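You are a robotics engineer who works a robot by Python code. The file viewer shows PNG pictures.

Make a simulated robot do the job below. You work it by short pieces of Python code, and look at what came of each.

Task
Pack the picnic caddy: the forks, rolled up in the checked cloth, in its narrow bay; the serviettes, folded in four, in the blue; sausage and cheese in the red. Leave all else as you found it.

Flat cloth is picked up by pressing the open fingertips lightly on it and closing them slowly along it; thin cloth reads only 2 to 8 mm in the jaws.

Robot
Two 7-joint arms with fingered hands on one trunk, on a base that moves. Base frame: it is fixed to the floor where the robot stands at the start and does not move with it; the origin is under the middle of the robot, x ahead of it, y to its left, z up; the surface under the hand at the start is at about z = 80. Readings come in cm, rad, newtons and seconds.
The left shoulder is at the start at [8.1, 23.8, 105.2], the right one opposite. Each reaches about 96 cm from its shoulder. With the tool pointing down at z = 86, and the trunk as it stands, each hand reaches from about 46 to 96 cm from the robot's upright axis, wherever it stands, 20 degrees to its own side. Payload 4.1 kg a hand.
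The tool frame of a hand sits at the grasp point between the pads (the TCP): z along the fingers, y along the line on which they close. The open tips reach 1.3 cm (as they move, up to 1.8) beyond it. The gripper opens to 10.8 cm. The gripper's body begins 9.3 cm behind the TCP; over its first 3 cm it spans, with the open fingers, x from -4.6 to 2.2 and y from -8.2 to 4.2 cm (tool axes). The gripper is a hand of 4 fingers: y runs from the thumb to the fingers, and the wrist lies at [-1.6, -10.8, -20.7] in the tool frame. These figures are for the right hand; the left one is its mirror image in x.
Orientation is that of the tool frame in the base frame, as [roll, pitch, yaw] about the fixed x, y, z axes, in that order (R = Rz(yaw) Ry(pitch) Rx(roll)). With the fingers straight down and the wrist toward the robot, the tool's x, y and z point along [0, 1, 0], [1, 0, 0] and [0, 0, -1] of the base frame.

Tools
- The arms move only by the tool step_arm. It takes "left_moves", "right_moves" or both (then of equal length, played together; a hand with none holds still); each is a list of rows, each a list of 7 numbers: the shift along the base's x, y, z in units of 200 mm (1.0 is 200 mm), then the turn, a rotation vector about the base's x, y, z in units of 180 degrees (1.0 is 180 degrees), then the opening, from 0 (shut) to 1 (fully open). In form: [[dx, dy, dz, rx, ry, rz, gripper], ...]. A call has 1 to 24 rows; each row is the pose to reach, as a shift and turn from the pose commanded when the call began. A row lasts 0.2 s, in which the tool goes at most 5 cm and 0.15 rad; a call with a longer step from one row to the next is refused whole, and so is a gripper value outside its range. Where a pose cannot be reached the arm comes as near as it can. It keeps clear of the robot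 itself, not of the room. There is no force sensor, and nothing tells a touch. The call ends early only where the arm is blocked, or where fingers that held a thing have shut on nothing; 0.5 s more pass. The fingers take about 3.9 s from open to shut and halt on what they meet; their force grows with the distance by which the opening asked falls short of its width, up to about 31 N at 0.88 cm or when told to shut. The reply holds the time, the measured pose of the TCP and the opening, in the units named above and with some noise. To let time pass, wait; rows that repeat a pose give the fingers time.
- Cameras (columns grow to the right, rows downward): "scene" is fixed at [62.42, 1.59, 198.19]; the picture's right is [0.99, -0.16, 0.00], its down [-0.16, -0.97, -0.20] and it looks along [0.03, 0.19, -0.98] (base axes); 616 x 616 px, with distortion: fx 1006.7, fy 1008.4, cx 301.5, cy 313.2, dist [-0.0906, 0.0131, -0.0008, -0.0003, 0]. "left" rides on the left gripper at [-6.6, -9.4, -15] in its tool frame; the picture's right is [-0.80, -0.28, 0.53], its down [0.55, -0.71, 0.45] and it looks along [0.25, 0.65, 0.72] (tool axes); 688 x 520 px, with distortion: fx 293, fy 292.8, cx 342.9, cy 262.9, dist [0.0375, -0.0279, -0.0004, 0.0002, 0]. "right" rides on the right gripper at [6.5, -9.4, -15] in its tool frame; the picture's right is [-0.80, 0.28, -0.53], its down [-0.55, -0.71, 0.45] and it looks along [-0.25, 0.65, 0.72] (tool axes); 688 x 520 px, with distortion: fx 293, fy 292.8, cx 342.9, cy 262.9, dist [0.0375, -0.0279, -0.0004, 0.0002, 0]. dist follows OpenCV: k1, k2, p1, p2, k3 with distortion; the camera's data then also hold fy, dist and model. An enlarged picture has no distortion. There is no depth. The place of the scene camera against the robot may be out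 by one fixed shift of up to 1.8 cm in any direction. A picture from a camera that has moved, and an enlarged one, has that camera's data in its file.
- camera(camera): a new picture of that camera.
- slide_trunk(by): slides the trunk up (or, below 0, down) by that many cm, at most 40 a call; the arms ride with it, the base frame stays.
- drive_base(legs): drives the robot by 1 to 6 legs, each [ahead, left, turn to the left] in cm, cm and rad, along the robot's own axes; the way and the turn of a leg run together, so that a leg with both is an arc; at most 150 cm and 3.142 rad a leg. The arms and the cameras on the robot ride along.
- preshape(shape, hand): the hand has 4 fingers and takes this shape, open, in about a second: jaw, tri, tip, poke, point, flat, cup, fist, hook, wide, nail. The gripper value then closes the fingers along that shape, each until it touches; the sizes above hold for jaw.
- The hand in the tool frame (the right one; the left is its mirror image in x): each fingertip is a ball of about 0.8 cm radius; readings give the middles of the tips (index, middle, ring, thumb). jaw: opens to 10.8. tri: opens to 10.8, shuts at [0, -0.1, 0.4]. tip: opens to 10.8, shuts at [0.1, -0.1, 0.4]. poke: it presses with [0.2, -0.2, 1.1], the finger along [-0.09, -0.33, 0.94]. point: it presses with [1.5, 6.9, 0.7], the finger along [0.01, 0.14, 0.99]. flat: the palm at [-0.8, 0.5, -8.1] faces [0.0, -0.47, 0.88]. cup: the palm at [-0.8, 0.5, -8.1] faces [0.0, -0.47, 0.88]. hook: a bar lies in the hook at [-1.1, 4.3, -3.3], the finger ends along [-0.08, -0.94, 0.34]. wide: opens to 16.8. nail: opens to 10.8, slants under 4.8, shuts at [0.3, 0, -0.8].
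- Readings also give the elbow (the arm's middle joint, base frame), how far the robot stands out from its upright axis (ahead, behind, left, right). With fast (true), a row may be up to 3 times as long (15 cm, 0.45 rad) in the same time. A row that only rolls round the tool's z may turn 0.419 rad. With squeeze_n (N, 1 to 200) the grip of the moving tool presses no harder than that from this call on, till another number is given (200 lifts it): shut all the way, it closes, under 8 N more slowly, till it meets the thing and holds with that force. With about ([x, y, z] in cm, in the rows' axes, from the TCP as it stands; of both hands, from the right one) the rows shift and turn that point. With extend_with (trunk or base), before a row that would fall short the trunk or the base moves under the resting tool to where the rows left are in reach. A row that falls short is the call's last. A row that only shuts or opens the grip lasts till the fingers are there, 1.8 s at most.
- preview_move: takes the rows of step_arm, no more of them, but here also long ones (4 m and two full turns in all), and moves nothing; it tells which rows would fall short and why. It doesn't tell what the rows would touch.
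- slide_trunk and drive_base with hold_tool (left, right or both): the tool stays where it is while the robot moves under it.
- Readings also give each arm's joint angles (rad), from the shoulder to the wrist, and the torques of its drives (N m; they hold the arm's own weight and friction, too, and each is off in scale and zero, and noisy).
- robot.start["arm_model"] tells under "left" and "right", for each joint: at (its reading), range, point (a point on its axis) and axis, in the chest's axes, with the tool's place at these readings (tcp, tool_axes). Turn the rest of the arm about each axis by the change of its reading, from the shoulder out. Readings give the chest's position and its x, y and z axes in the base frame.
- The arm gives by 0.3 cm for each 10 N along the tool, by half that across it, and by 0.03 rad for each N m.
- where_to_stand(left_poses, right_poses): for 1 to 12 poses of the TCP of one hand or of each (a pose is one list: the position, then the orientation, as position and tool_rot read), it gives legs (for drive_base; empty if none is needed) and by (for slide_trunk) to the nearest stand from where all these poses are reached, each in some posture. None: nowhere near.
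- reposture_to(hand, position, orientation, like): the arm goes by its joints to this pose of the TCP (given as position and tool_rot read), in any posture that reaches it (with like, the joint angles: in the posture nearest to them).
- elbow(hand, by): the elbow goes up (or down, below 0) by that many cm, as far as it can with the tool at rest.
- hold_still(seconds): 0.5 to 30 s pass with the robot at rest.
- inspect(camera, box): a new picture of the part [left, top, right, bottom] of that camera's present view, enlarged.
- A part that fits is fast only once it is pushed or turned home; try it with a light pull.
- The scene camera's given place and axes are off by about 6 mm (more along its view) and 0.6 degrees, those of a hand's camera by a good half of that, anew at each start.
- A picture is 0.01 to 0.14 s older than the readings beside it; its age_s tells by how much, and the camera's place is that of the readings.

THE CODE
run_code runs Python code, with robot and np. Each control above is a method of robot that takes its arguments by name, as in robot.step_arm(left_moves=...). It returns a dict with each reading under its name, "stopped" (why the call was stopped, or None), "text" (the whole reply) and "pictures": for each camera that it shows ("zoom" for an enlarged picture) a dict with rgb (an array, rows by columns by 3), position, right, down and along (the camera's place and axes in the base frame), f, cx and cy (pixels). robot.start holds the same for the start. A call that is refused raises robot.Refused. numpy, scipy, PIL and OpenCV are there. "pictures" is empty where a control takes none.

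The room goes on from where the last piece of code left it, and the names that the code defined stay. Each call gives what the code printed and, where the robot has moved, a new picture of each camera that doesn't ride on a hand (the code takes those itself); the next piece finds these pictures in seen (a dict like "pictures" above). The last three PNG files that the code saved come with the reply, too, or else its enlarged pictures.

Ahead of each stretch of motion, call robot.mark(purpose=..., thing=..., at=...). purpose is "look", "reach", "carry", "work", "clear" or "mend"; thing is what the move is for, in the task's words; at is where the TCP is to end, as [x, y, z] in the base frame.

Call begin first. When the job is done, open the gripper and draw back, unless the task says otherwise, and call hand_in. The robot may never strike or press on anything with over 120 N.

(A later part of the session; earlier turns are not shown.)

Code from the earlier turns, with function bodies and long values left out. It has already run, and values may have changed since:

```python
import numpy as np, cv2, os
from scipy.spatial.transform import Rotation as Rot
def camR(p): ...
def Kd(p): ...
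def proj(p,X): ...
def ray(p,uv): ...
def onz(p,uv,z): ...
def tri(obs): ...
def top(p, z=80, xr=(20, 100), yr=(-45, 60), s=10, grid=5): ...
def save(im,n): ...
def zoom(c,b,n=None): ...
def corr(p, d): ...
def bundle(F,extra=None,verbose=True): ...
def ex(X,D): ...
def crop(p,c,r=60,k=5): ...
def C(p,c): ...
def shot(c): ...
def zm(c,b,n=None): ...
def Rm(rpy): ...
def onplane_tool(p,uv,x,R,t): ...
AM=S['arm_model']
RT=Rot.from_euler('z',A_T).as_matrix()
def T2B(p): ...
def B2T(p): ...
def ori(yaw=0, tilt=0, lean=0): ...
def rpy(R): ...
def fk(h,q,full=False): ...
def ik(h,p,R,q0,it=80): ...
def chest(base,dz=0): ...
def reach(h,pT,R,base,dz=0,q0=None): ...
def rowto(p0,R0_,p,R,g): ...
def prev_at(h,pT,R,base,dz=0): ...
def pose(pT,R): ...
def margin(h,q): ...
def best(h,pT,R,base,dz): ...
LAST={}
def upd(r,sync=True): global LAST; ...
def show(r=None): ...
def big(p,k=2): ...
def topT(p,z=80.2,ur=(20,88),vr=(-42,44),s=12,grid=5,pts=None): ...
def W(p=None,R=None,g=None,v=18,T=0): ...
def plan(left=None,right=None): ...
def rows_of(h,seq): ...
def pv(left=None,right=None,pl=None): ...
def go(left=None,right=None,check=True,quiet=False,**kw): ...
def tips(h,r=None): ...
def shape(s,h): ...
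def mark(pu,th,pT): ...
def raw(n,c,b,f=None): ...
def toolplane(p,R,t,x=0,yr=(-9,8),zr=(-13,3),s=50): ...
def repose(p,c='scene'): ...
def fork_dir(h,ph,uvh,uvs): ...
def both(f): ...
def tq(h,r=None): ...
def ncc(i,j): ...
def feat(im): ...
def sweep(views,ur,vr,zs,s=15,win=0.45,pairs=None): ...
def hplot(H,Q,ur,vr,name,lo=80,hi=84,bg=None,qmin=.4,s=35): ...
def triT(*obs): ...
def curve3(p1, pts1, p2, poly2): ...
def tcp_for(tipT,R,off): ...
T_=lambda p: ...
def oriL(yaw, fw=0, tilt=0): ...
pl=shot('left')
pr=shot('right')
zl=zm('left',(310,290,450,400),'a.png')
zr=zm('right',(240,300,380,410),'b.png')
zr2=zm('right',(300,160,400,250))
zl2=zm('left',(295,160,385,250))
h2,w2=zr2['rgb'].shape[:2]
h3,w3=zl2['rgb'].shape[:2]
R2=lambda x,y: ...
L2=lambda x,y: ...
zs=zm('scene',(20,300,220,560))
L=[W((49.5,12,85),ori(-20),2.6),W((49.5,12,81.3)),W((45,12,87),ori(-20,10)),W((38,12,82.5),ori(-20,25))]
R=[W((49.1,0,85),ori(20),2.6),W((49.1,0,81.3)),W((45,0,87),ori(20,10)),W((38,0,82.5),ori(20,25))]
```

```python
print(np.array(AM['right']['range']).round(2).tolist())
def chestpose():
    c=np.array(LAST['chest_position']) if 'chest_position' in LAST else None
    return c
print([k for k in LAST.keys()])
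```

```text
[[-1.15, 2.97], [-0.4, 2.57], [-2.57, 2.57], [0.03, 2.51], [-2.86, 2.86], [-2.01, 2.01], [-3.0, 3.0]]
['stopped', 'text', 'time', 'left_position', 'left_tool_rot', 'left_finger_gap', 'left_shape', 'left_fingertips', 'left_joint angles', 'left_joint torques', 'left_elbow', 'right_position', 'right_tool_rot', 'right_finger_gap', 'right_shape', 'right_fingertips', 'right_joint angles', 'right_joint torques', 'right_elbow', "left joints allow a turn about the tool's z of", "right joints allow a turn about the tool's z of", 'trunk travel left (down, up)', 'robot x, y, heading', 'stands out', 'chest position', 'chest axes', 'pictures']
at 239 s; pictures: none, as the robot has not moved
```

```python
def toChest(pT,R):
    c=np.array(LAST['chest position']);Rb=np.array(LAST['chest axes']).T
    return (T2B(pT)-c)@Rb,Rb.T@R
def ikp(h,p,R,q,it=30):
    q=np.array(q,float)
    for k in range(it):
        t,Rt,pts,axs=fk(h,q,True)
        e=np.r_[(p-t)/30,Rot.from_matrix(R@Rt.T).as_rotvec()]
        J=np.vstack([np.cross(axs,t-pts).T/30,axs.T])
        dq=J.T@np.linalg.solve(J@J.T+1e-5*np.eye(6),e);q=q+dq*min(1,0.2/max(1e-9,np.abs(dq).max()))
        if np.abs(e).max()<1e-4: break
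    return q,J
def elbT(h,q):
    c=np.array(LAST['chest position']);Rb=np.array(LAST['chest axes']).T
    return B2T(fk(h,q,True)[2][3]@Rb.T+c)
def selfmotion(h,pT,R,q0,n=60,st=0.12):
    p,Rc=toChest(pT,R);q,J=ikp(h,p,Rc,q0,100);out=[]
    for sg in (1,-1):
        qq=q.copy();prev=None;L=[]
        for i in range(n):
            _,J=ikp(h,p,Rc,qq,1);nv=np.linalg.svd(J)[2][-1]
            if prev is None: nv=nv*sg
            elif nv@prev<0: nv=-nv
            prev=nv;qq,_=ikp(h,p,Rc,qq+st*nv);L.append(qq.copy())
        out.append(L)
    return out[1][::-1]+[q]+out[0]
lo,hi=np.array(AM['right']['range']).T
S=selfmotion('right',(48,-3.5,88),ori(20),LAST['right_joint angles'],n=70)
for q in S[::4]: print(q.round(2),elbT('right',q).round(0),'OK' if ((q>lo)&(q<hi)).all() else 'x')
```

```text
[ 2.26 -0.57  3.09  2.11 -3.57  0.93 -5.16] [ 20.  12. 128.] x
[ 2.14 -0.78  2.81  2.13 -3.61  1.09 -4.91] [ 17.  14. 121.] x
[ 1.91 -0.91  2.47  2.14 -3.61  1.2  -4.73] [ 14.  14. 116.] x
[ 1.63 -0.98  2.11  2.15 -3.61  1.28 -4.61] [ 13.  14. 112.] x
[ 1.34 -1.    1.75  2.15 -3.61  1.35 -4.51] [ 12.  13. 108.] x
[ 1.04 -0.98  1.39  2.15 -3.6   1.41 -4.42] [ 11.  12. 105.] x
[ 0.76 -0.92  1.03  2.13 -3.58  1.48 -4.3 ] [ 11.  10. 101.] x
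[ 0.53 -0.79  0.69  2.11 -3.52  1.57 -4.13] [10.  6. 96.] x
[ 0.4  -0.57  0.41  2.08 -3.4   1.67 -3.9 ] [11. -0. 91.] x
[ 0.36 -0.31  0.2   2.05 -3.23  1.73 -3.61] [12. -9. 87.] x
[ 0.39 -0.05  0.01  2.01 -3.04  1.74 -3.32] [ 15. -18.  86.] x
[ 0.46  0.19 -0.18  1.97 -2.84  1.7  -3.03] [ 18. -26.  88.] x
[ 0.57  0.43 -0.4   1.94 -2.67  1.6  -2.75] [ 22. -33.  93.] OK
[ 0.73  0.62 -0.64  1.92 -2.52  1.46 -2.5 ] [ 25. -38. 100.] OK
[ 0.93  0.77 -0.93  1.91 -2.41  1.31 -2.27] [ 29. -41. 107.] OK
[ 1.16  0.85 -1.23  1.91 -2.34  1.14 -2.06] [ 31. -41. 115.] OK
[ 1.41  0.86 -1.55  1.9  -2.3   0.98 -1.86] [ 33. -39. 123.] OK
[ 1.65  0.8  -1.85  1.9  -2.3   0.82 -1.63] [ 35. -34. 130.] OK
[ 1.86  0.68 -2.11  1.9  -2.35  0.67 -1.36] [ 35. -29. 135.] OK
[ 2.01  0.53 -2.32  1.91 -2.47  0.56 -1.02] [ 35. -22. 139.] OK
[ 2.12  0.37 -2.46  1.94 -2.66  0.51 -0.66] [ 33. -15. 141.] OK
[ 2.19  0.22 -2.58  1.98 -2.88  0.51 -0.28] [ 32.  -9. 142.] x
[ 2.24  0.06 -2.69  2.02 -3.1   0.56  0.09] [ 30.  -4. 141.] x
[ 2.28 -0.11 -2.82  2.06 -3.3   0.64  0.45] [ 27.   2. 139.] x
[ 2.3  -0.32 -2.98  2.09 -3.46  0.77  0.79] [ 24.   7. 135.] x
[ 2.27 -0.55 -3.18  2.11 -3.57  0.92  1.1 ] [ 20.  12. 129.] x
[ 2.15 -0.77 -3.45  2.13 -3.61  1.08  1.36] [ 17.  14. 122.] x
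[ 1.93 -0.91 -3.79  2.14 -3.61  1.2   1.54] [ 14.  14. 116.] x
[ 1.65 -0.98 -4.14  2.15 -3.61  1.28  1.67] [ 13.  14. 112.] x
[ 1.36 -1.   -4.51  2.15 -3.61  1.34  1.77] [ 12.  13. 109.] x
[ 1.06 -0.98 -4.87  2.15 -3.6   1.4   1.86] [ 11.  12. 105.] x
[ 0.78 -0.93 -5.23  2.14 -3.58  1.47  1.97] [ 11.  10. 102.] x
[ 0.54 -0.8  -5.57  2.11 -3.53  1.56  2.14] [10.  6. 97.] x
[ 0.4  -0.59 -5.85  2.08 -3.41  1.66  2.37] [11.  0. 91.] x
[ 0.36 -0.33 -6.07  2.05 -3.24  1.73  2.65] [12. -8. 87.] x
[ 0.38 -0.07 -6.26  2.01 -3.05  1.74  2.95] [ 14. -17.  86.] x
at 239 s; pictures: none, as the robot has not moved
```

```python
def fkT(h,q):
    c=np.array(LAST['chest position']);Rb=np.array(LAST['chest axes']).T
    t,Rt,pts,axs=fk(h,q,True)
    return B2T(t@Rb.T+c),Rb@Rt,B2T(pts@Rb.T+c)
q0=np.array(LAST['right_joint angles'])
for tgt in ((49,0,89),(49,-2,93)):
    p,Rc=toChest(tgt,ori(20))
    q1,ep,er=ik('right',p,Rc,[0.5,0.55,-0.8,2.05,0.2,-1.6,1.0]);print(q1.round(2),ep,er)
    for s in np.linspace(0,1,11):
        t,Rt,pts=fkT('right',q0+(q1-q0)*s);print(round(s,1),t.round(1),'z',(Rt[:,2]@RT).round(2),'wrist',pts[5].round(0),'elb',pts[3].round(0))
```

```text
[ 0.83  0.6  -1.05  2.08  0.47 -1.47  1.08] 2.996532872117068e-14 1.036227026550212e-15
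0.0 [47.6 -3.4 88.3] z [-0.17  0.   -0.99] wrist [ 52. -14. 109.] elb [ 35. -20. 137.]
0.1 [38.9  7.7 90.6] z [-0.57  0.38 -0.73] wrist [ 47. -10. 104.] elb [ 37. -21. 133.]
0.2 [35.  16.3 97.7] z [-0.7   0.68 -0.21] wrist [ 42.  -6. 101.] elb [ 37. -23. 129.]
0.3 [ 36.5  20.8 106.2] z [-0.49  0.79  0.37] wrist [ 38.  -2. 101.] elb [ 38. -24. 125.]
0.4 [ 42.   21.1 112.5] z [-0.02  0.66  0.75] wrist [ 35.   1. 102.] elb [ 38. -26. 121.]
0.5 [ 49.1  17.9 114.7] z [0.5  0.35 0.79] wrist [ 34.   3. 105.] elb [ 37. -28. 118.]
0.6 [ 55.1  12.9 112.3] z [0.87 0.   0.49] wrist [ 34.   3. 107.] elb [ 36. -29. 114.]
0.7 [ 58.1   7.9 106.6] z [ 0.97 -0.25 -0.02] wrist [ 35.   2. 109.] elb [ 35. -31. 110.]
0.8 [57.8  3.9 99.7] z [ 0.78 -0.32 -0.53] wrist [ 37.   1. 110.] elb [ 33. -33. 107.]
0.9 [54.4  1.3 93.4] z [ 0.41 -0.22 -0.88] wrist [ 38.  -2. 110.] elb [ 30. -34. 104.]
1.0 [49.  0. 89.] z [-0.  0. -1.] wrist [ 39.  -5. 110.] elb [ 28. -36. 101.]
[ 0.92  0.71 -1.06  2.16  0.58 -1.48  1.13] 1.2809491335957509e-14 3.7079801078611177e-16
0.0 [47.6 -3.4 88.3] z [-0.17  0.   -0.99] wrist [ 52. -14. 109.] elb [ 35. -20. 137.]
0.1 [39.1  7.6 91.2] z [-0.57  0.39 -0.72] wrist [ 47. -10. 104.] elb [ 37. -22. 134.]
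0.2 [35.6 16.1 99. ] z [-0.69  0.7  -0.19] wrist [ 42.  -6. 102.] elb [ 37. -23. 130.]
0.3 [ 37.6  20.2 107.9] z [-0.46  0.8   0.39] wrist [ 38.  -3. 103.] elb [ 38. -25. 127.]
0.4 [ 43.4  19.9 114.6] z [0.02 0.65 0.76] wrist [ 36.   0. 104.] elb [ 37. -27. 123.]
0.5 [ 50.5  16.2 116.8] z [0.53 0.33 0.78] wrist [ 35.   2. 107.] elb [ 37. -29. 120.]
0.6 [ 56.2  10.9 114.5] z [ 0.89 -0.02  0.46] wrist [ 35.   2. 110.] elb [ 36. -31. 117.]
0.7 [ 59.    5.7 109.1] z [ 0.96 -0.26 -0.05] wrist [ 36.   1. 112.] elb [ 35. -33. 114.]
0.8 [ 58.2   1.8 102.6] z [ 0.77 -0.32 -0.55] wrist [ 38.  -1. 113.] elb [ 33. -35. 111.]
0.9 [54.6 -0.7 96.9] z [ 0.4  -0.21 -0.89] wrist [ 39.  -4. 114.] elb [ 31. -37. 108.]
1.0 [49. -2. 93.] z [-0.  0. -1.] wrist [ 39.  -7. 114.] elb [ 29. -39. 105.]
at 239 s; pictures: none, as the robot has not moved
```

```python
mark('reach','checked cloth',(49,-3,94))
go(right=[W((47,-9,96),ori(70),2.8)])
try:
    r=robot.reposture_to(hand='right',position=[float(x) for x in T2B((49,-4,94))],orientation=[float(x) for x in rpy(ori(20))],like=[0.9,0.68,-1.05,2.14,0.55,-1.48,1.1])
    upd(r);print(r['text'][:400]);show()
except robot.Refused as e: print('refused',e)
```

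```text
right N 4 t 239.9 T [46.95 -8.96 96.05] err [-0.05  0.04  0.05] rerr [ 0.  -0.1 -0.1] gap 3.0 q [ 2.2   0.71 -2.57  1.82 -2.42 -0.33 -1.88]
time: 244.1
left_position: [44.43, 24.82, 88.02]
left_tool_rot: [-3.126, 0.178, 0.263]
left_finger_gap: 3.15
left_shape: tip
left_fingertips: [[-0.02, 2.24, 0.38], [0.84, -0.31, -5.14], [2.67, -0.79, -6.03], [0.06, -2.34, 0.32]]
left_joint angles: [0.857, 0.841, -0.813, 1.803, 1.655, -1.262, -0.503]
left_joint torques: [21.25, 7.85, 9.7, 3.45, -0.28, 0.52, 0.02]
left_elbow: [16.6, 53.5, 107.1]
rig
t 244.1 stopped None base [-10.26, 1.27, 0.178] chest z 120.85
left T [47.97 17.   88.02] rot [-3.126, 0.178, 0.263] gap 3.15 q [ 0.86  0.84 -0.81  1.8   1.66 -1.26 -0.5 ] elbow [ 25.  50. 107.]
right T [49.   -4.04 93.99] rot [-3.138, 0.0, 2.086] gap 3.02 q [ 0.88  0.73 -0.98  2.2   0.61 -1.51  1.09] elbow [ 28. -40. 105.]
at 244 s; pictures: scene
```

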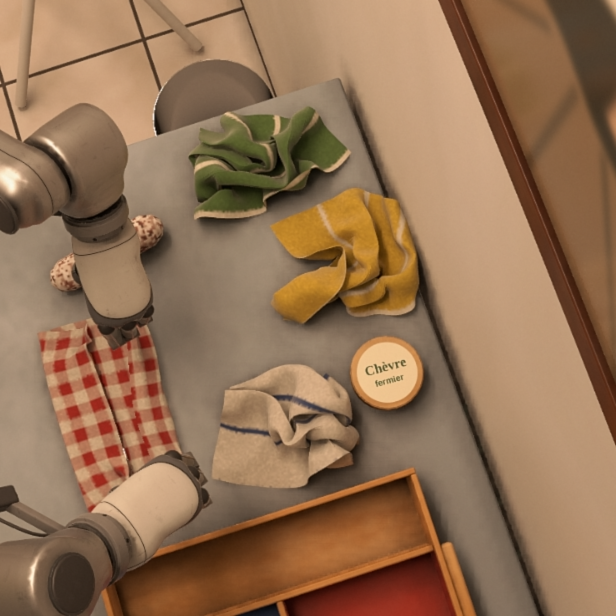

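```python
def dvec(yaw): return np.array([np.cos(np.radians(yaw)),np.sin(np.radians(yaw)),0])
PL=np.array([49.95,12.6,81.3]);PR=np.array([49.35,-1.05,81.3])
mark('reach','checked cloth',PL)
up=lambda z:np.array([0,0,z])
go(left=[W(PL+(-.3,1,3.5),ori(-25),2.0),W(PL+up(.9),ori(-20),1.9,v=8),W(PL,v=3)],
   right=[W(PR+(0,-.5,3.5),ori(20),2.2),W(PR+up(.9),ori(20),2.2,v=8),W(PR,v=3)])
print(tips('left').round(2),tips('right').round(2))
zl=zm('left',(290,250,430,380),'a.png');zr=zm('right',(258,250,398,380),'b.png')
zs=zm('scene',(20,300,220,560)); save(topT(zs,80.5,(36,56),(-9,22),34,2),'c.png')
```

```text
left N 14 t 247.4 T [49.9  12.57 81.32] err [-0.05 -0.03  0.02] rerr [ 0.3  0.1 -0.1] gap 1.65 q [ 0.59  0.61 -0.93  1.99  0.37 -1.32  0.85]
right N 14 t 247.4 T [49.31 -1.1  81.32] err [-0.04 -0.05  0.02] rerr [ 0.1 -0.3  0.3] gap 2.01 q [ 0.74  0.61 -1.14  1.98  0.35 -1.3   1.08]
[[51.41 11.93 80.93]
 [49.9  13.65 86.39]
 [50.18 15.36 87.28]
 [48.2  13.22 80.96]] [[50.56 -0.42 81.01]
 [49.13 -2.03 86.62]
 [49.64 -3.88 87.43]
 [47.86 -1.56 81.1 ]]
at 248 s; pictures: scene, a.png, b.png, c.png
```

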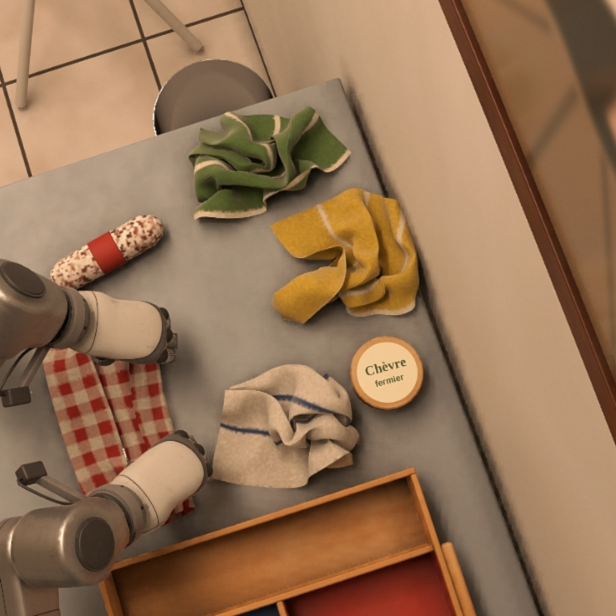

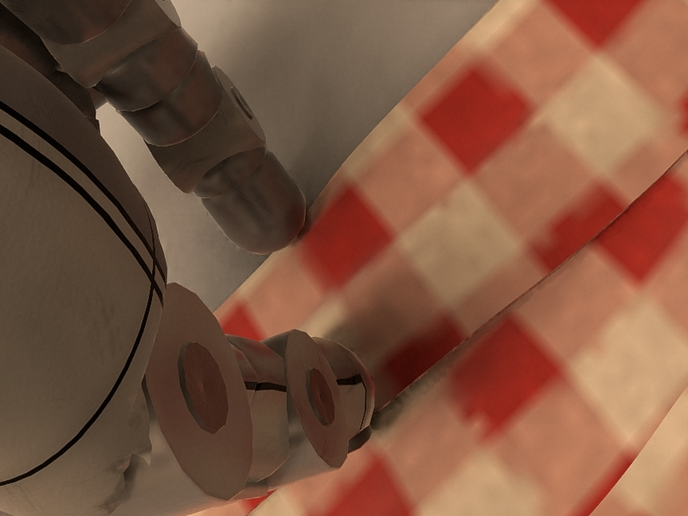

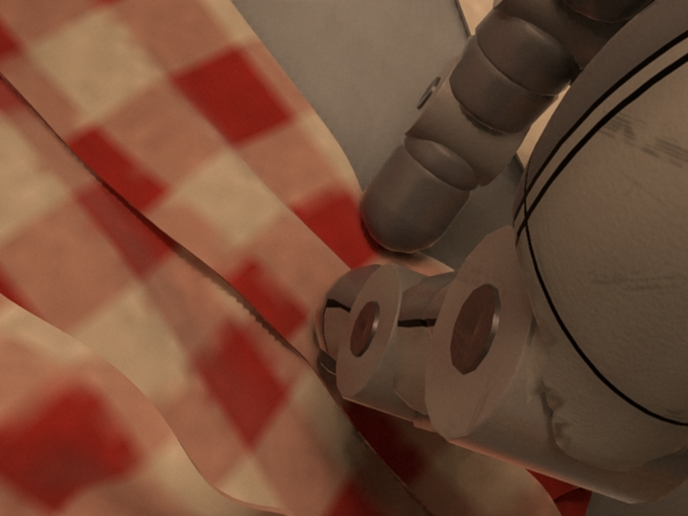

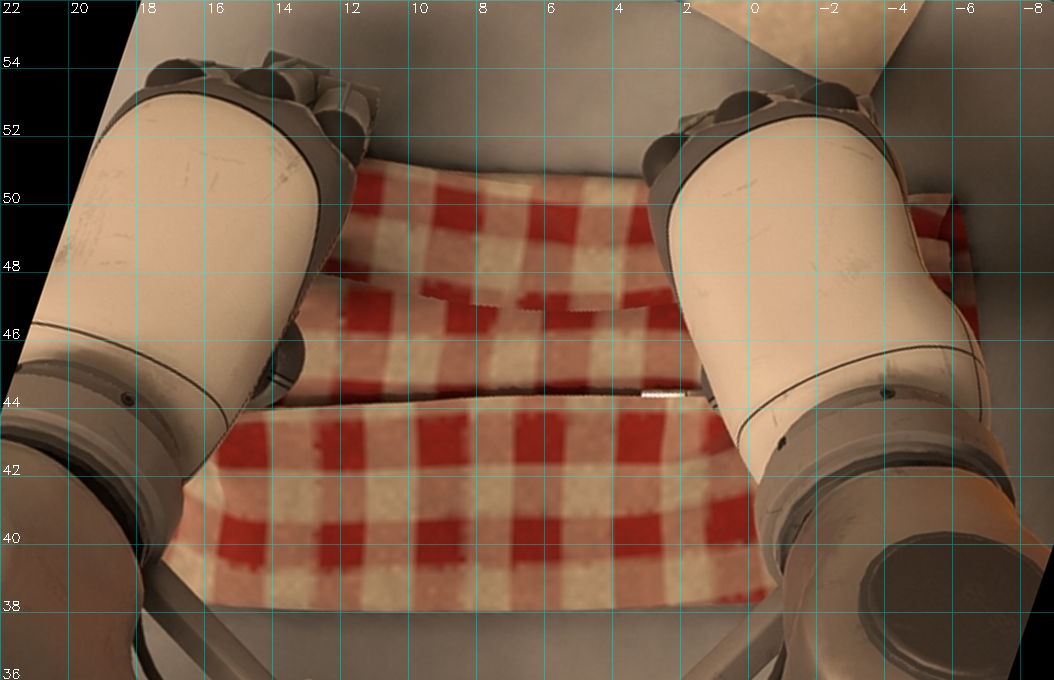

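```python
mark('work','checked cloth',PL+dvec(-20)*.85)
PL2=PL+dvec(-20)*.85;PR2=PR+dvec(20)*.9
go(left=[W(PL2,None,0.3,T=1.8),W(None,None,0,T=0.6)],right=[W(PR2,None,0.3,T=1.8),W(None,None,0,T=0.6)],squeeze_n=200)
print(tips('left').round(2),tips('right').round(2))
zl=zm('left',(290,250,430,380),'a.png');zr=zm('right',(258,250,398,380),'b.png')
zs=zm('scene',(20,300,220,560)); save(topT(zs,80.5,(36,56),(-9,22),34,2),'c.png')
```

```text
left N 13 t 251.9 T [50.71 12.29 81.34] err [-0.03 -0.02  0.04] rerr [ 0.3  0.1 -0.1] gap 0.21 q [ 0.6   0.6  -0.92  1.97  0.38 -1.31  0.84]
right N 13 t 251.9 T [50.19 -0.76 81.34] err [-0.01 -0.02  0.04] rerr [ 0.1 -0.3  0.3] gap 0.34 q [ 0.75  0.6  -1.13  1.95  0.36 -1.29  1.07]
[[51.11 11.9  81.04]
 [50.76 13.2  87.46]
 [51.05 14.91 88.36]
 [50.24 12.18 81.17]] [[50.58 -0.37 81.05]
 [50.17 -1.75 87.73]
 [50.75 -3.46 88.42]
 [49.78 -0.64 81.25]]
at 252 s; pictures: scene, a.png, b.png, c.png
```

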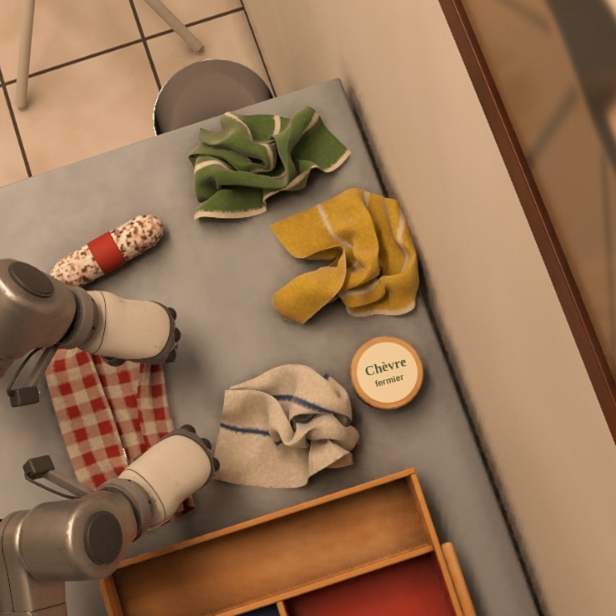

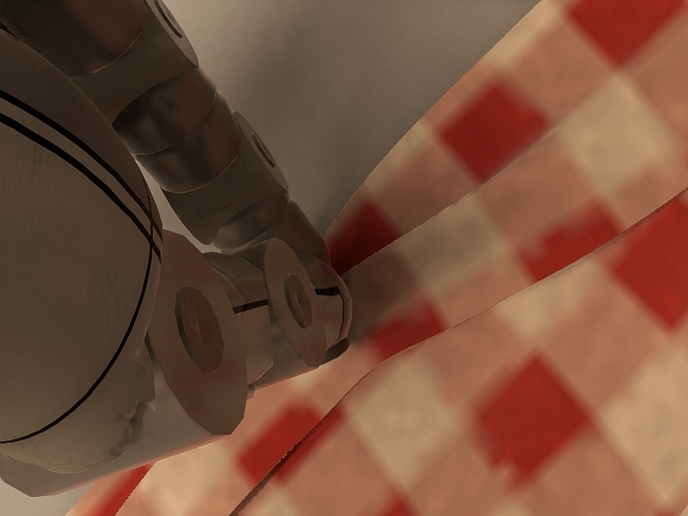

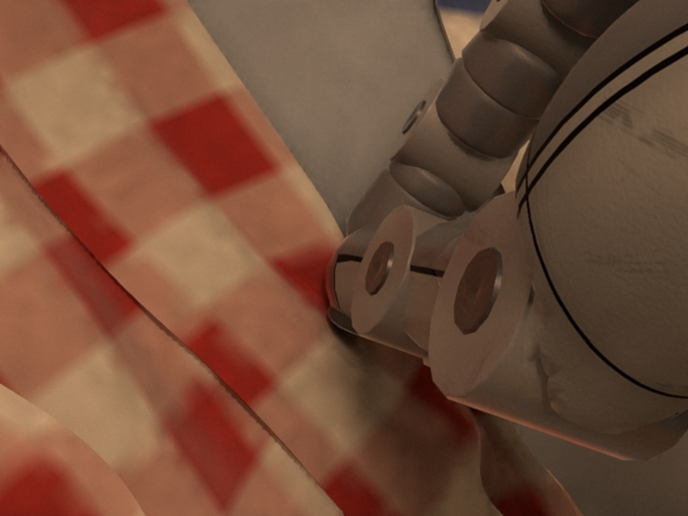

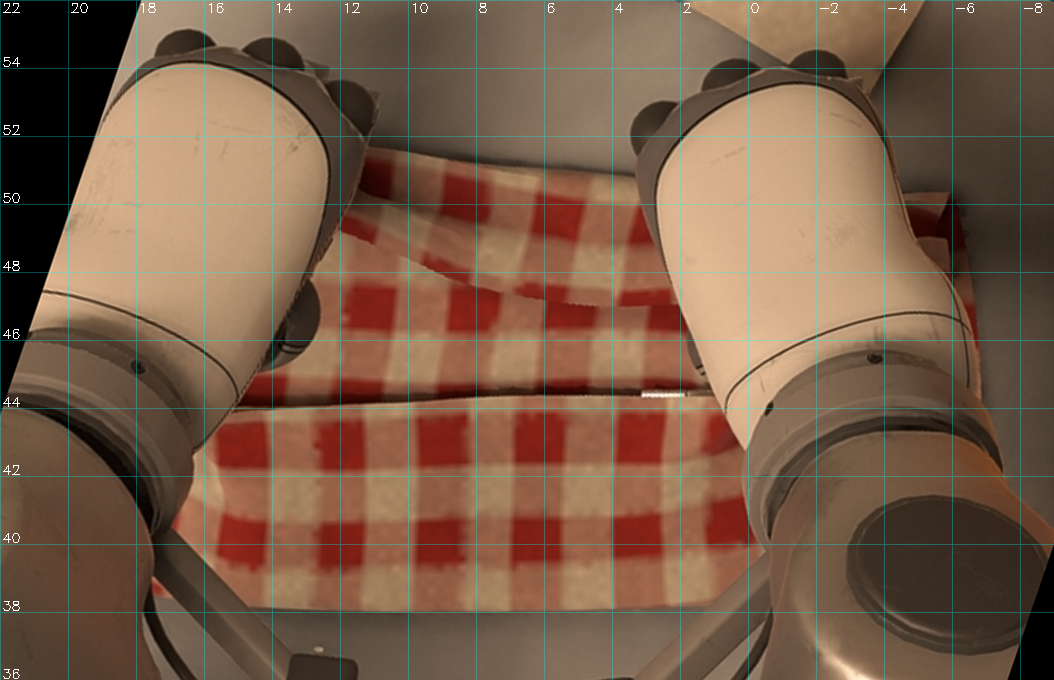

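```python
mark('mend','checked cloth',(49.6,12.4,84.2))
go(left=[W(T=0.5),W((50.4,12.3,82.8),None,None,v=4),W((49.4,12.3,84.4),None,None,v=5)],
   right=[W(PR2+(-.3,0,.3),None,1.6,T=0.5),W((49,-1.2,83.2),None,3,v=5),W((48.5,-1.5,84.5),None,3.6,v=5)])
zl=zm('left',(270,200,470,380),'a.png');zr=zm('right',(200,200,420,390),'b.png')
zs=zm('scene',(20,300,220,560)); save(topT(zs,80.5,(36,56),(-9,22),34,2),'c.png')
```

```text
left N 9 t 254.4 T [49.36 12.3  84.39] err [-0.04  0.   -0.01] rerr [ 0.3 -0.  -0.1] gap 0.53 q [ 0.62  0.62 -0.92  2.06  0.4  -1.39  0.87]
right N 9 t 254.4 T [48.48 -1.53 84.52] err [-0.02 -0.03  0.02] rerr [ 0.1 -0.4  0.4] gap 3.48 q [ 0.76  0.64 -1.1   2.06  0.39 -1.37  1.08]
at 254 s; pictures: scene, a.png, b.png, c.png
```

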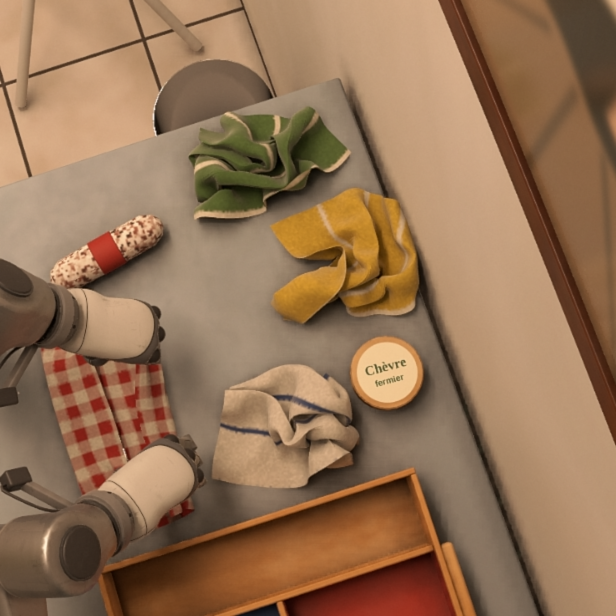

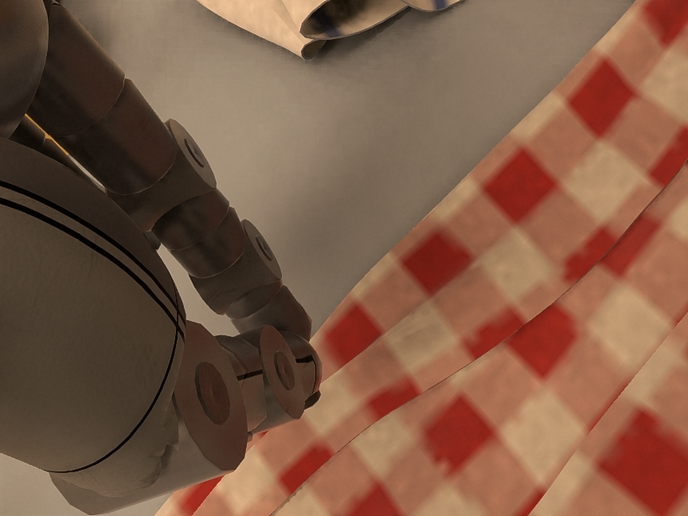

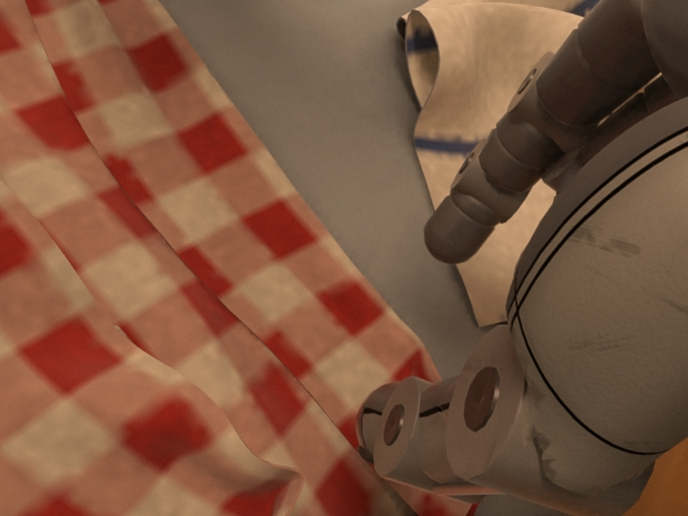

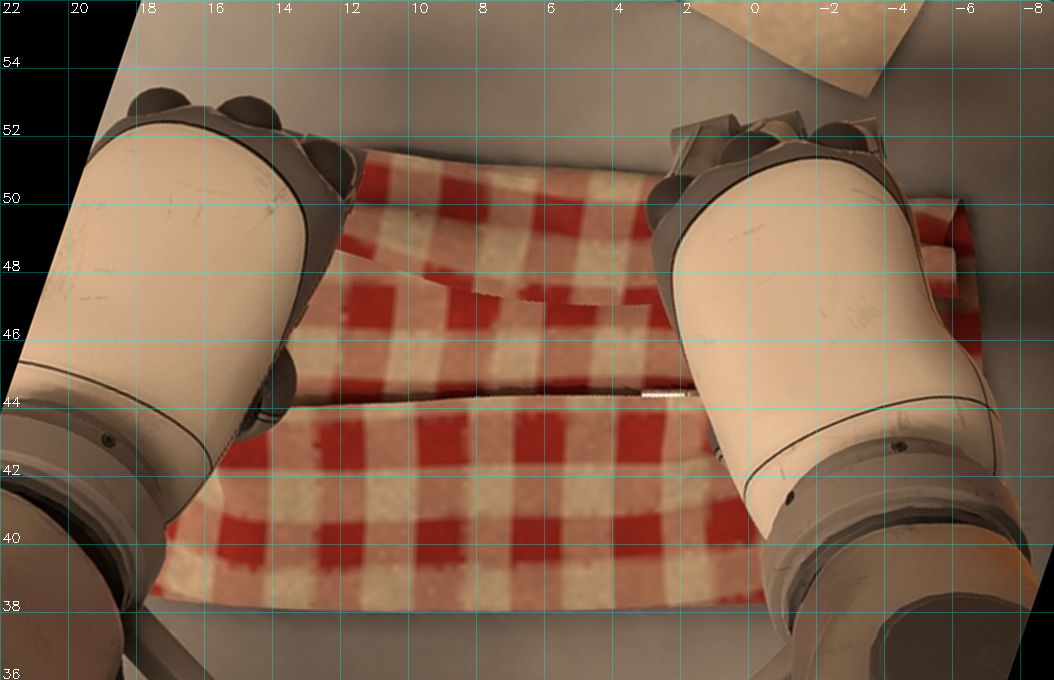

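```python
mark('mend','checked cloth',(49,16.2,84))
go(left=[W((49,16.2,85),ori(-86),3)],right=[W((47.8,-3.3,85),ori(86),3)])
pl=shot('left');pr=shot('right')
zl=zm('left',(290,250,430,390));zr=zm('right',(250,250,400,400))
zr2=zm('right',(300,130,420,250)); zl2=zm('left',(270,130,390,250))
save(np.vstack([topT(pr,80.6,(42,54),(-9,22),34,2),topT(pl,80.6,(42,54),(-9,22),34,2)]),'a.png')
save(np.hstack([zl['rgb'],zr['rgb']]),'b.png');save(np.hstack([zr2['rgb'],zl2['rgb']]),'c.png')
```

```text
left N 12 t 257.2 T [48.98 16.16 85.01] err [-0.02 -0.04  0.01] rerr [-0.3 -0.3 -0.3] gap 3.19 q [ 0.85  0.89 -0.95  1.87  1.51 -1.04 -0.55]
right N 12 t 257.2 T [47.83 -3.23 85.07] err [0.03 0.07 0.07] rerr [ 0.5 -0.2  0.2] gap 2.91 q [ 1.04  0.86 -1.23  1.92  1.45 -0.83 -0.33]
at 257 s; pictures: scene, a.png, b.png, c.png
```

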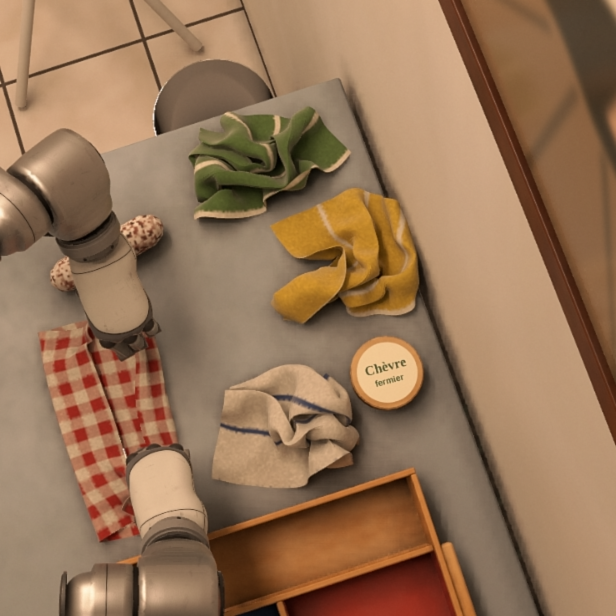

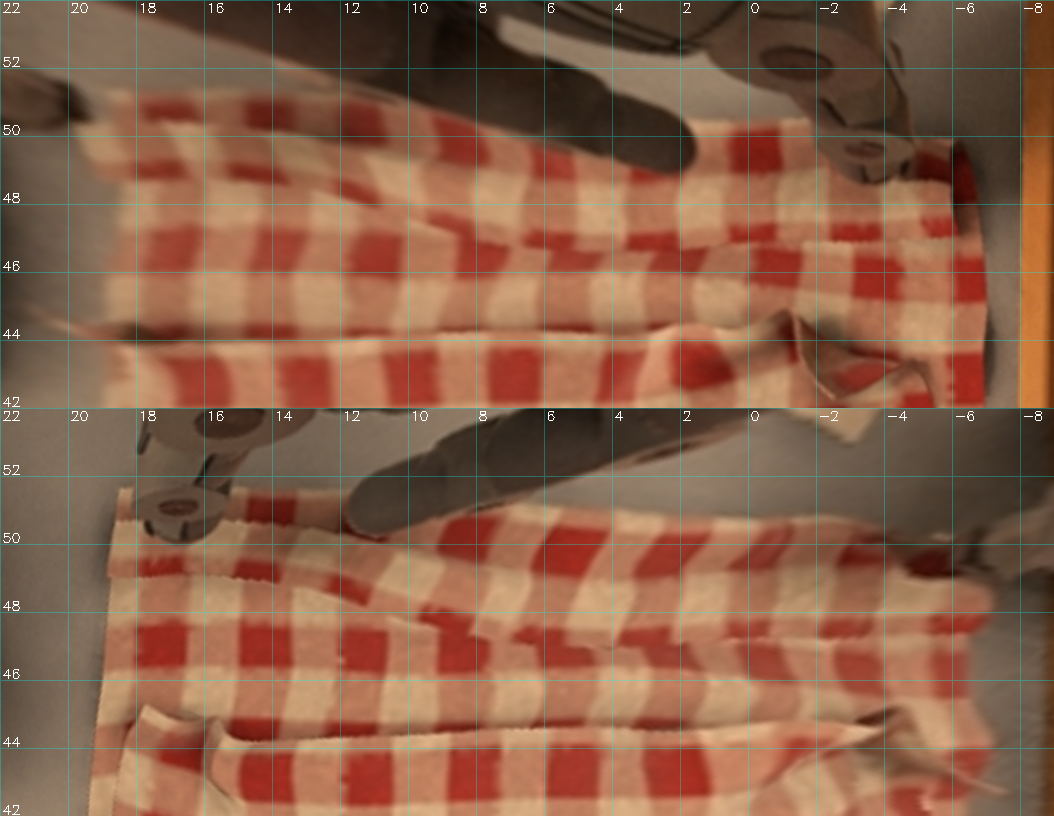

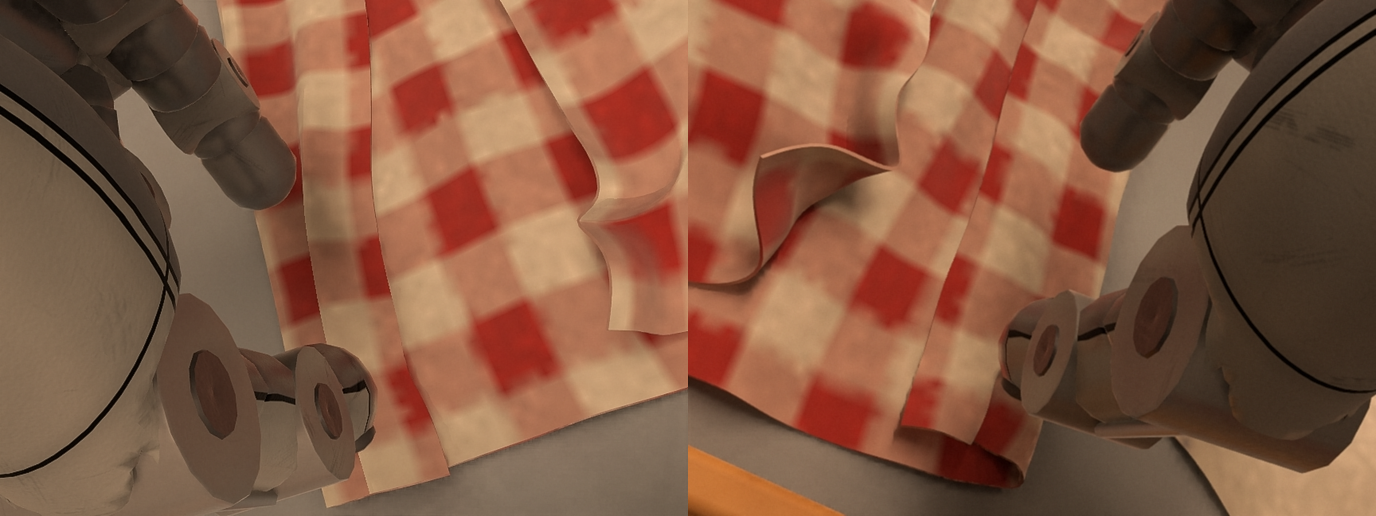

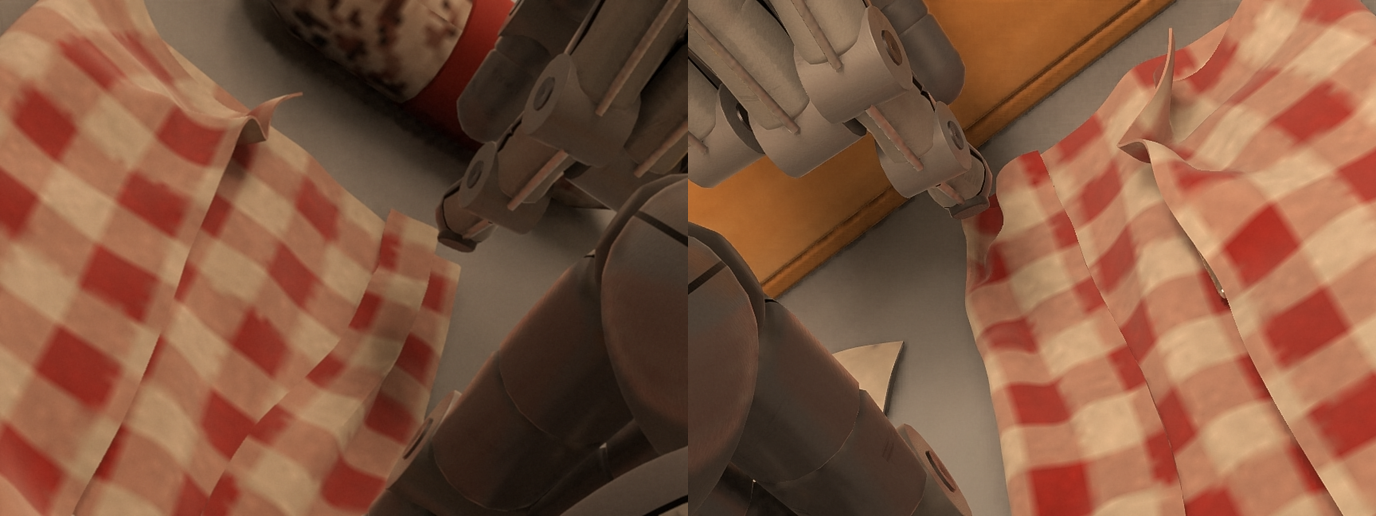

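```python
mark('work','checked cloth',(52.4,16,81.3))
go(left=[W((49.55,16,82.3),v=8),W((49.55,16,81.35),v=3),W((49.6,16,81.35),T=.2),W((52.4,16,81.27),T=2.0)],
   right=[W((47.65,-3.3,82.3),v=8),W((47.65,-3.3,81.24),v=3),W((47.7,-3.3,81.24),T=.2),W((52.0,-3.3,81.24),T=2.0)])
print(tips('left').round(2)[[0,3]],tips('right').round(2)[[0,3]])
pl=shot('left');pr=shot('right')
zl=zm('left',(290,250,430,390));zr=zm('right',(250,250,400,400))
zr2=zm('right',(300,130,420,250)); zl2=zm('left',(270,130,390,250))
save(np.vstack([topT(pr,80.6,(42,56),(-9,22),34,2),topT(pl,80.6,(42,56),(-9,22),34,2)]),'a.png')
save(np.hstack([zl['rgb'],zr['rgb']]),'b.png');save(np.hstack([zr2['rgb'],zl2['rgb']]),'c.png')
```

```text
left N 16 t 260.9 T [52.39 15.94 81.29] err [-0.01 -0.06  0.02] rerr [-0.3 -0.3 -0.1] gap 3.15 q [ 0.86  0.79 -0.97  1.68  1.53 -1.03 -0.68]
right N 16 t 260.9 T [52.03 -3.27 81.31] err [0.03 0.03 0.07] rerr [ 0.4 -0.1  0. ] gap 2.45 q [ 1.04  0.77 -1.24  1.71  1.54 -0.82 -0.51]
[[52.55 13.7  80.83]
 [52.29 18.16 81.  ]] [[52.06 -1.5  80.92]
 [52.08 -5.15 81.05]]
at 261 s; pictures: scene, a.png, b.png, c.png
```

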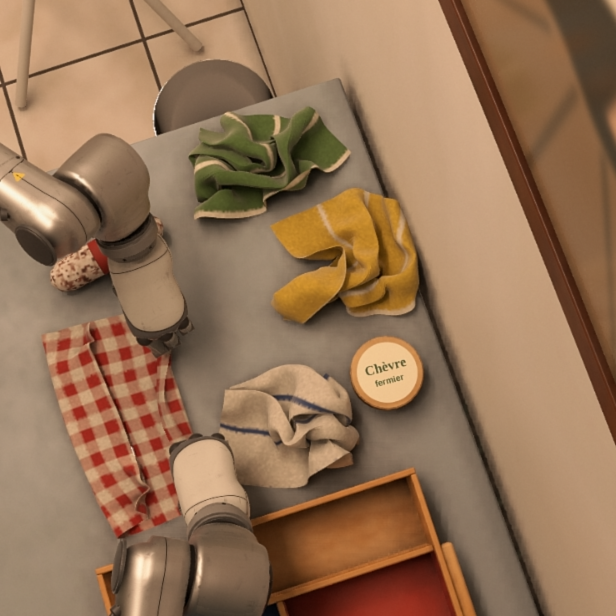

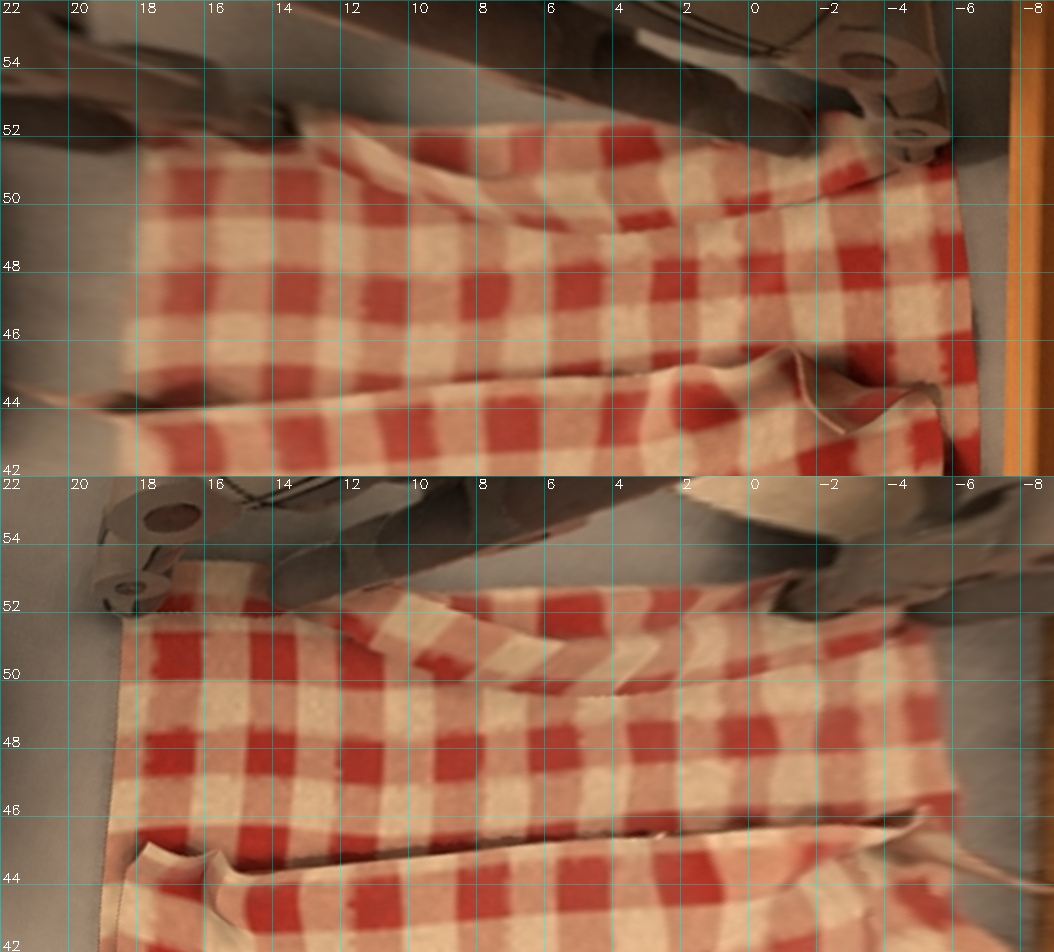

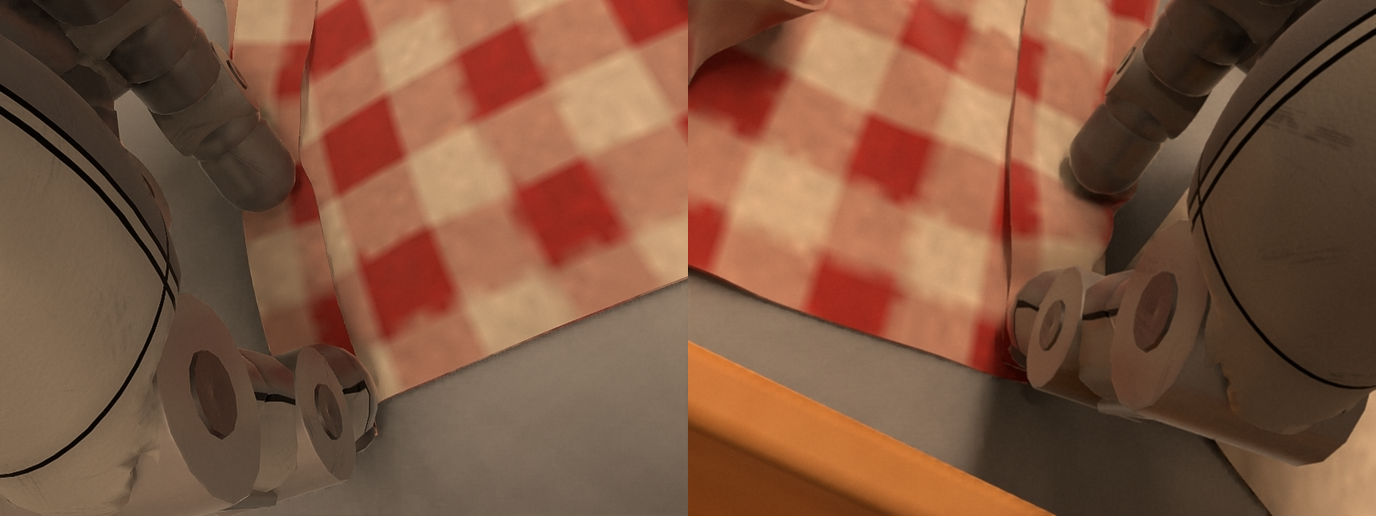

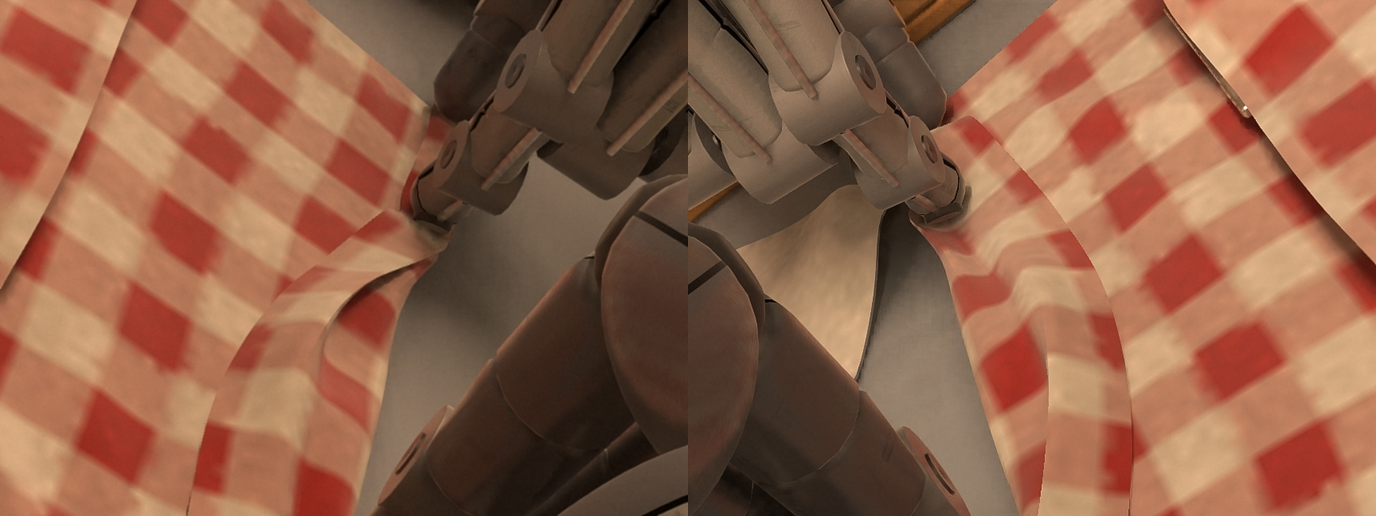

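```python
uv=proj(pl,T2B((52.5,-3,80.5)));print(uv)
z1=zm('left',(uv[0]-35,uv[1]-26,uv[0]+35,uv[1]+26),'a.png')
uv=proj(pr,T2B((53,-3.5,80.5)));print(uv)
z2=zm('right',(uv[0]-60,uv[1]-45,uv[0]+100,uv[1]+75),'b.png')
```

```text
[306.35 170.05]
[346.84 332.51]
at 261 s; pictures: a.png, b.png
```

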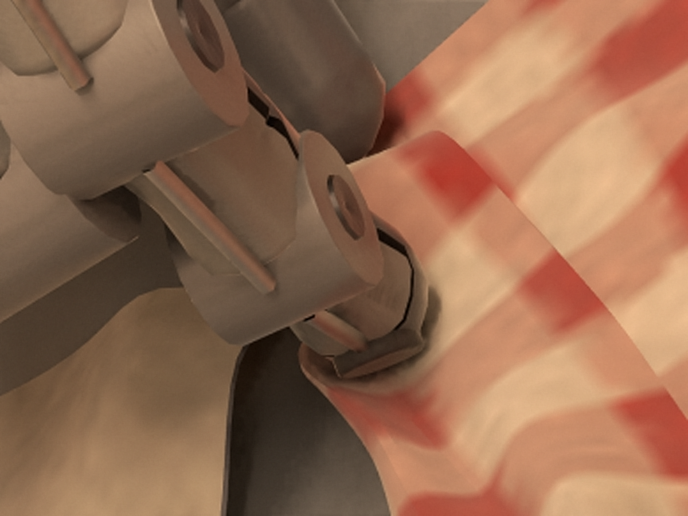

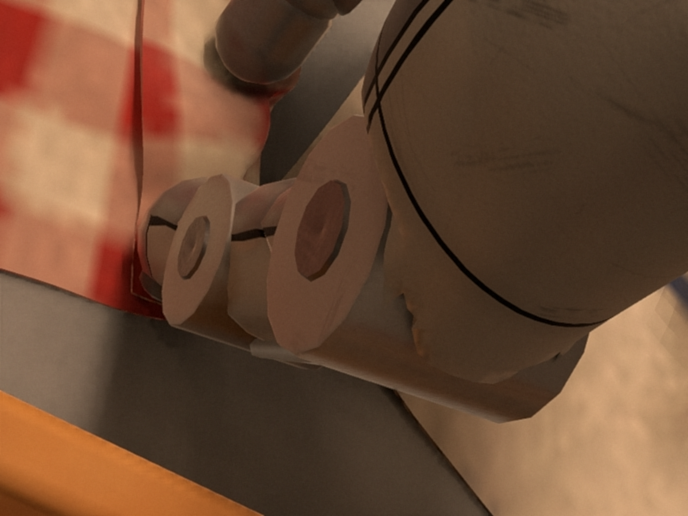

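```python
mark('work','checked cloth',(52.3,14.7,81.1))
go(left=[W((52.4,15.95,81.1),T=.3),W((52.35,14.75,81.1),None,0.3,T=2.2),W(None,None,0,T=.6)],
   right=[W((51.95,-3.3,81.12),T=.3),W((51.55,-2.3,81.12),None,0.3,T=2.2),W(None,None,0,T=.6)])
print(tips('left').round(2)[[0,3]],tips('right').round(2)[[0,3]])
mark('work','checked cloth',(50.3,14.9,84.5))
go(left=[W((51.9,14.8,82.5),v=5),W((50.3,14.9,84.5),oriL(-86,-8),v=6)],right=[W((51.2,-2.3,82.5),v=5),W((50.2,-2.3,84.5),oriL(86,-8),v=6)])
pl=shot('left');pr=shot('right')
save(big(pl),'a.png');save(big(pr),'b.png')
```

```text
left N 17 t 265.7 T [52.34 14.69 81.22] err [-0.01 -0.06  0.12] rerr [-0.3 -0.3 -0.1] gap 0.4 q [ 0.87  0.77 -0.98  1.69  1.51 -1.03 -0.65]
right N 17 t 265.7 T [51.52 -2.37 81.17] err [-0.03 -0.07  0.05] rerr [ 0.3 -0.1  0. ] gap 0.4 q [ 1.04  0.76 -1.25  1.72  1.51 -0.82 -0.47]
[[52.25 14.08 80.89]
 [52.22 15.61 81.02]] [[51.42 -1.89 80.88]
 [51.27 -2.75 81.03]]
time: 267.1
left_position: [47.08, 23.09, 84.56]
left_tool_rot: [3.135, -0.14, 0.238]
left_finger_gap: 0.3
left_shape: tip
left_fingertips: [[-0.13, 0.6, 0.33], [0.96, -0.19, -6.33], [2.81, -0.33, -7.11], [-0.06, -0.93, 0.19]]
left_joint angles: [0.836, 0.871, -0.983, 1.916, 1.337, -0.956, -0.51]
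left_joint torques: [20.49, 7.59, 10.01, 2.9, -0.65, 0.61, -0.01]
left_elbow: [15.5, 54.1, 106.7]
right_position: [49.86, 6.19, 84.52]
right_tool_rot: [3.129, 0.133, -3.044]
right_finger_gap: 0.0
right_shape: tip
right_fingertips: [[0.34, 0.65, 0.47], [-0.97, -0.42, -5.39], [-2.67, -0.78, -6.24], [0.2, -0.39, 0.21]]
right_joint angles: [1.028, 0.836, -1.255, 1.911, 1.272, -0.778, -0.291]
right_joint torques: [28.84, 12.03, 17.08, 0.09, -0.84, 1.3, -0.27]
right_elbow: [35.9, -36.2, 110.7]
left joints allow a turn about the tool's z of: [3.142, -2.618]
right joints allow a turn about the tool's z of: [2.443, -3.142]
trunk travel left (down, up): [-71.6, 22.4]
robot x, y, heading: [-10.26, 1.27, 0.178]
stands out: [64.0, 29.0, 55.0, 51.0]
chest position: [-9.81, 1.21, 120.88]
chest axes: [[0.9842, 0.1768, -0.0039], [-0.1768, 0.9842, -0.0003], [0.0038, 0.001, 1.0]]
stopped in row 5 (right hand): the held thing left the tool; the commanded pose is now the measured one
Traceback (most recent call last):
  File "code101", line 6, in <module>
    go(left=[W((51.9,14.8,82.5),v=5),W((50.3,14.9,84.5),oriL(-86,-8),v=6)],right=[W((51.2,-2.3,82.5),v=5),W((50.2,-2.3,84.5),oriL(86,-8),v=6)])
    ~~^^^^^^^^^^^^^^^^^^^^^^^^^^^^^^^^^^^^^^^^^^^^^^^^^^^^^^^^^^^^^^^^^^^^^^^^^^^^^^^^^^^^^^^^^^^^^^^^^^^^^^^^^^^^^^^^^^^^^^^^^^^^^^^^^^^^^^^^^
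  File "code18", line 54, in go
    upd(r);print(r['text']);raise RuntimeError('stopped: '+str(r['stopped']))
                            ^^^^^^^^^^^^^^^^^^^^^^^^^^^^^^^^^^^^^^^^^^^^^^^^^
RuntimeError: stopped: stopped in row 5 (right hand): the held thing left the tool; the commanded pose is now the measured one
at 267 s; pictures: scene
```

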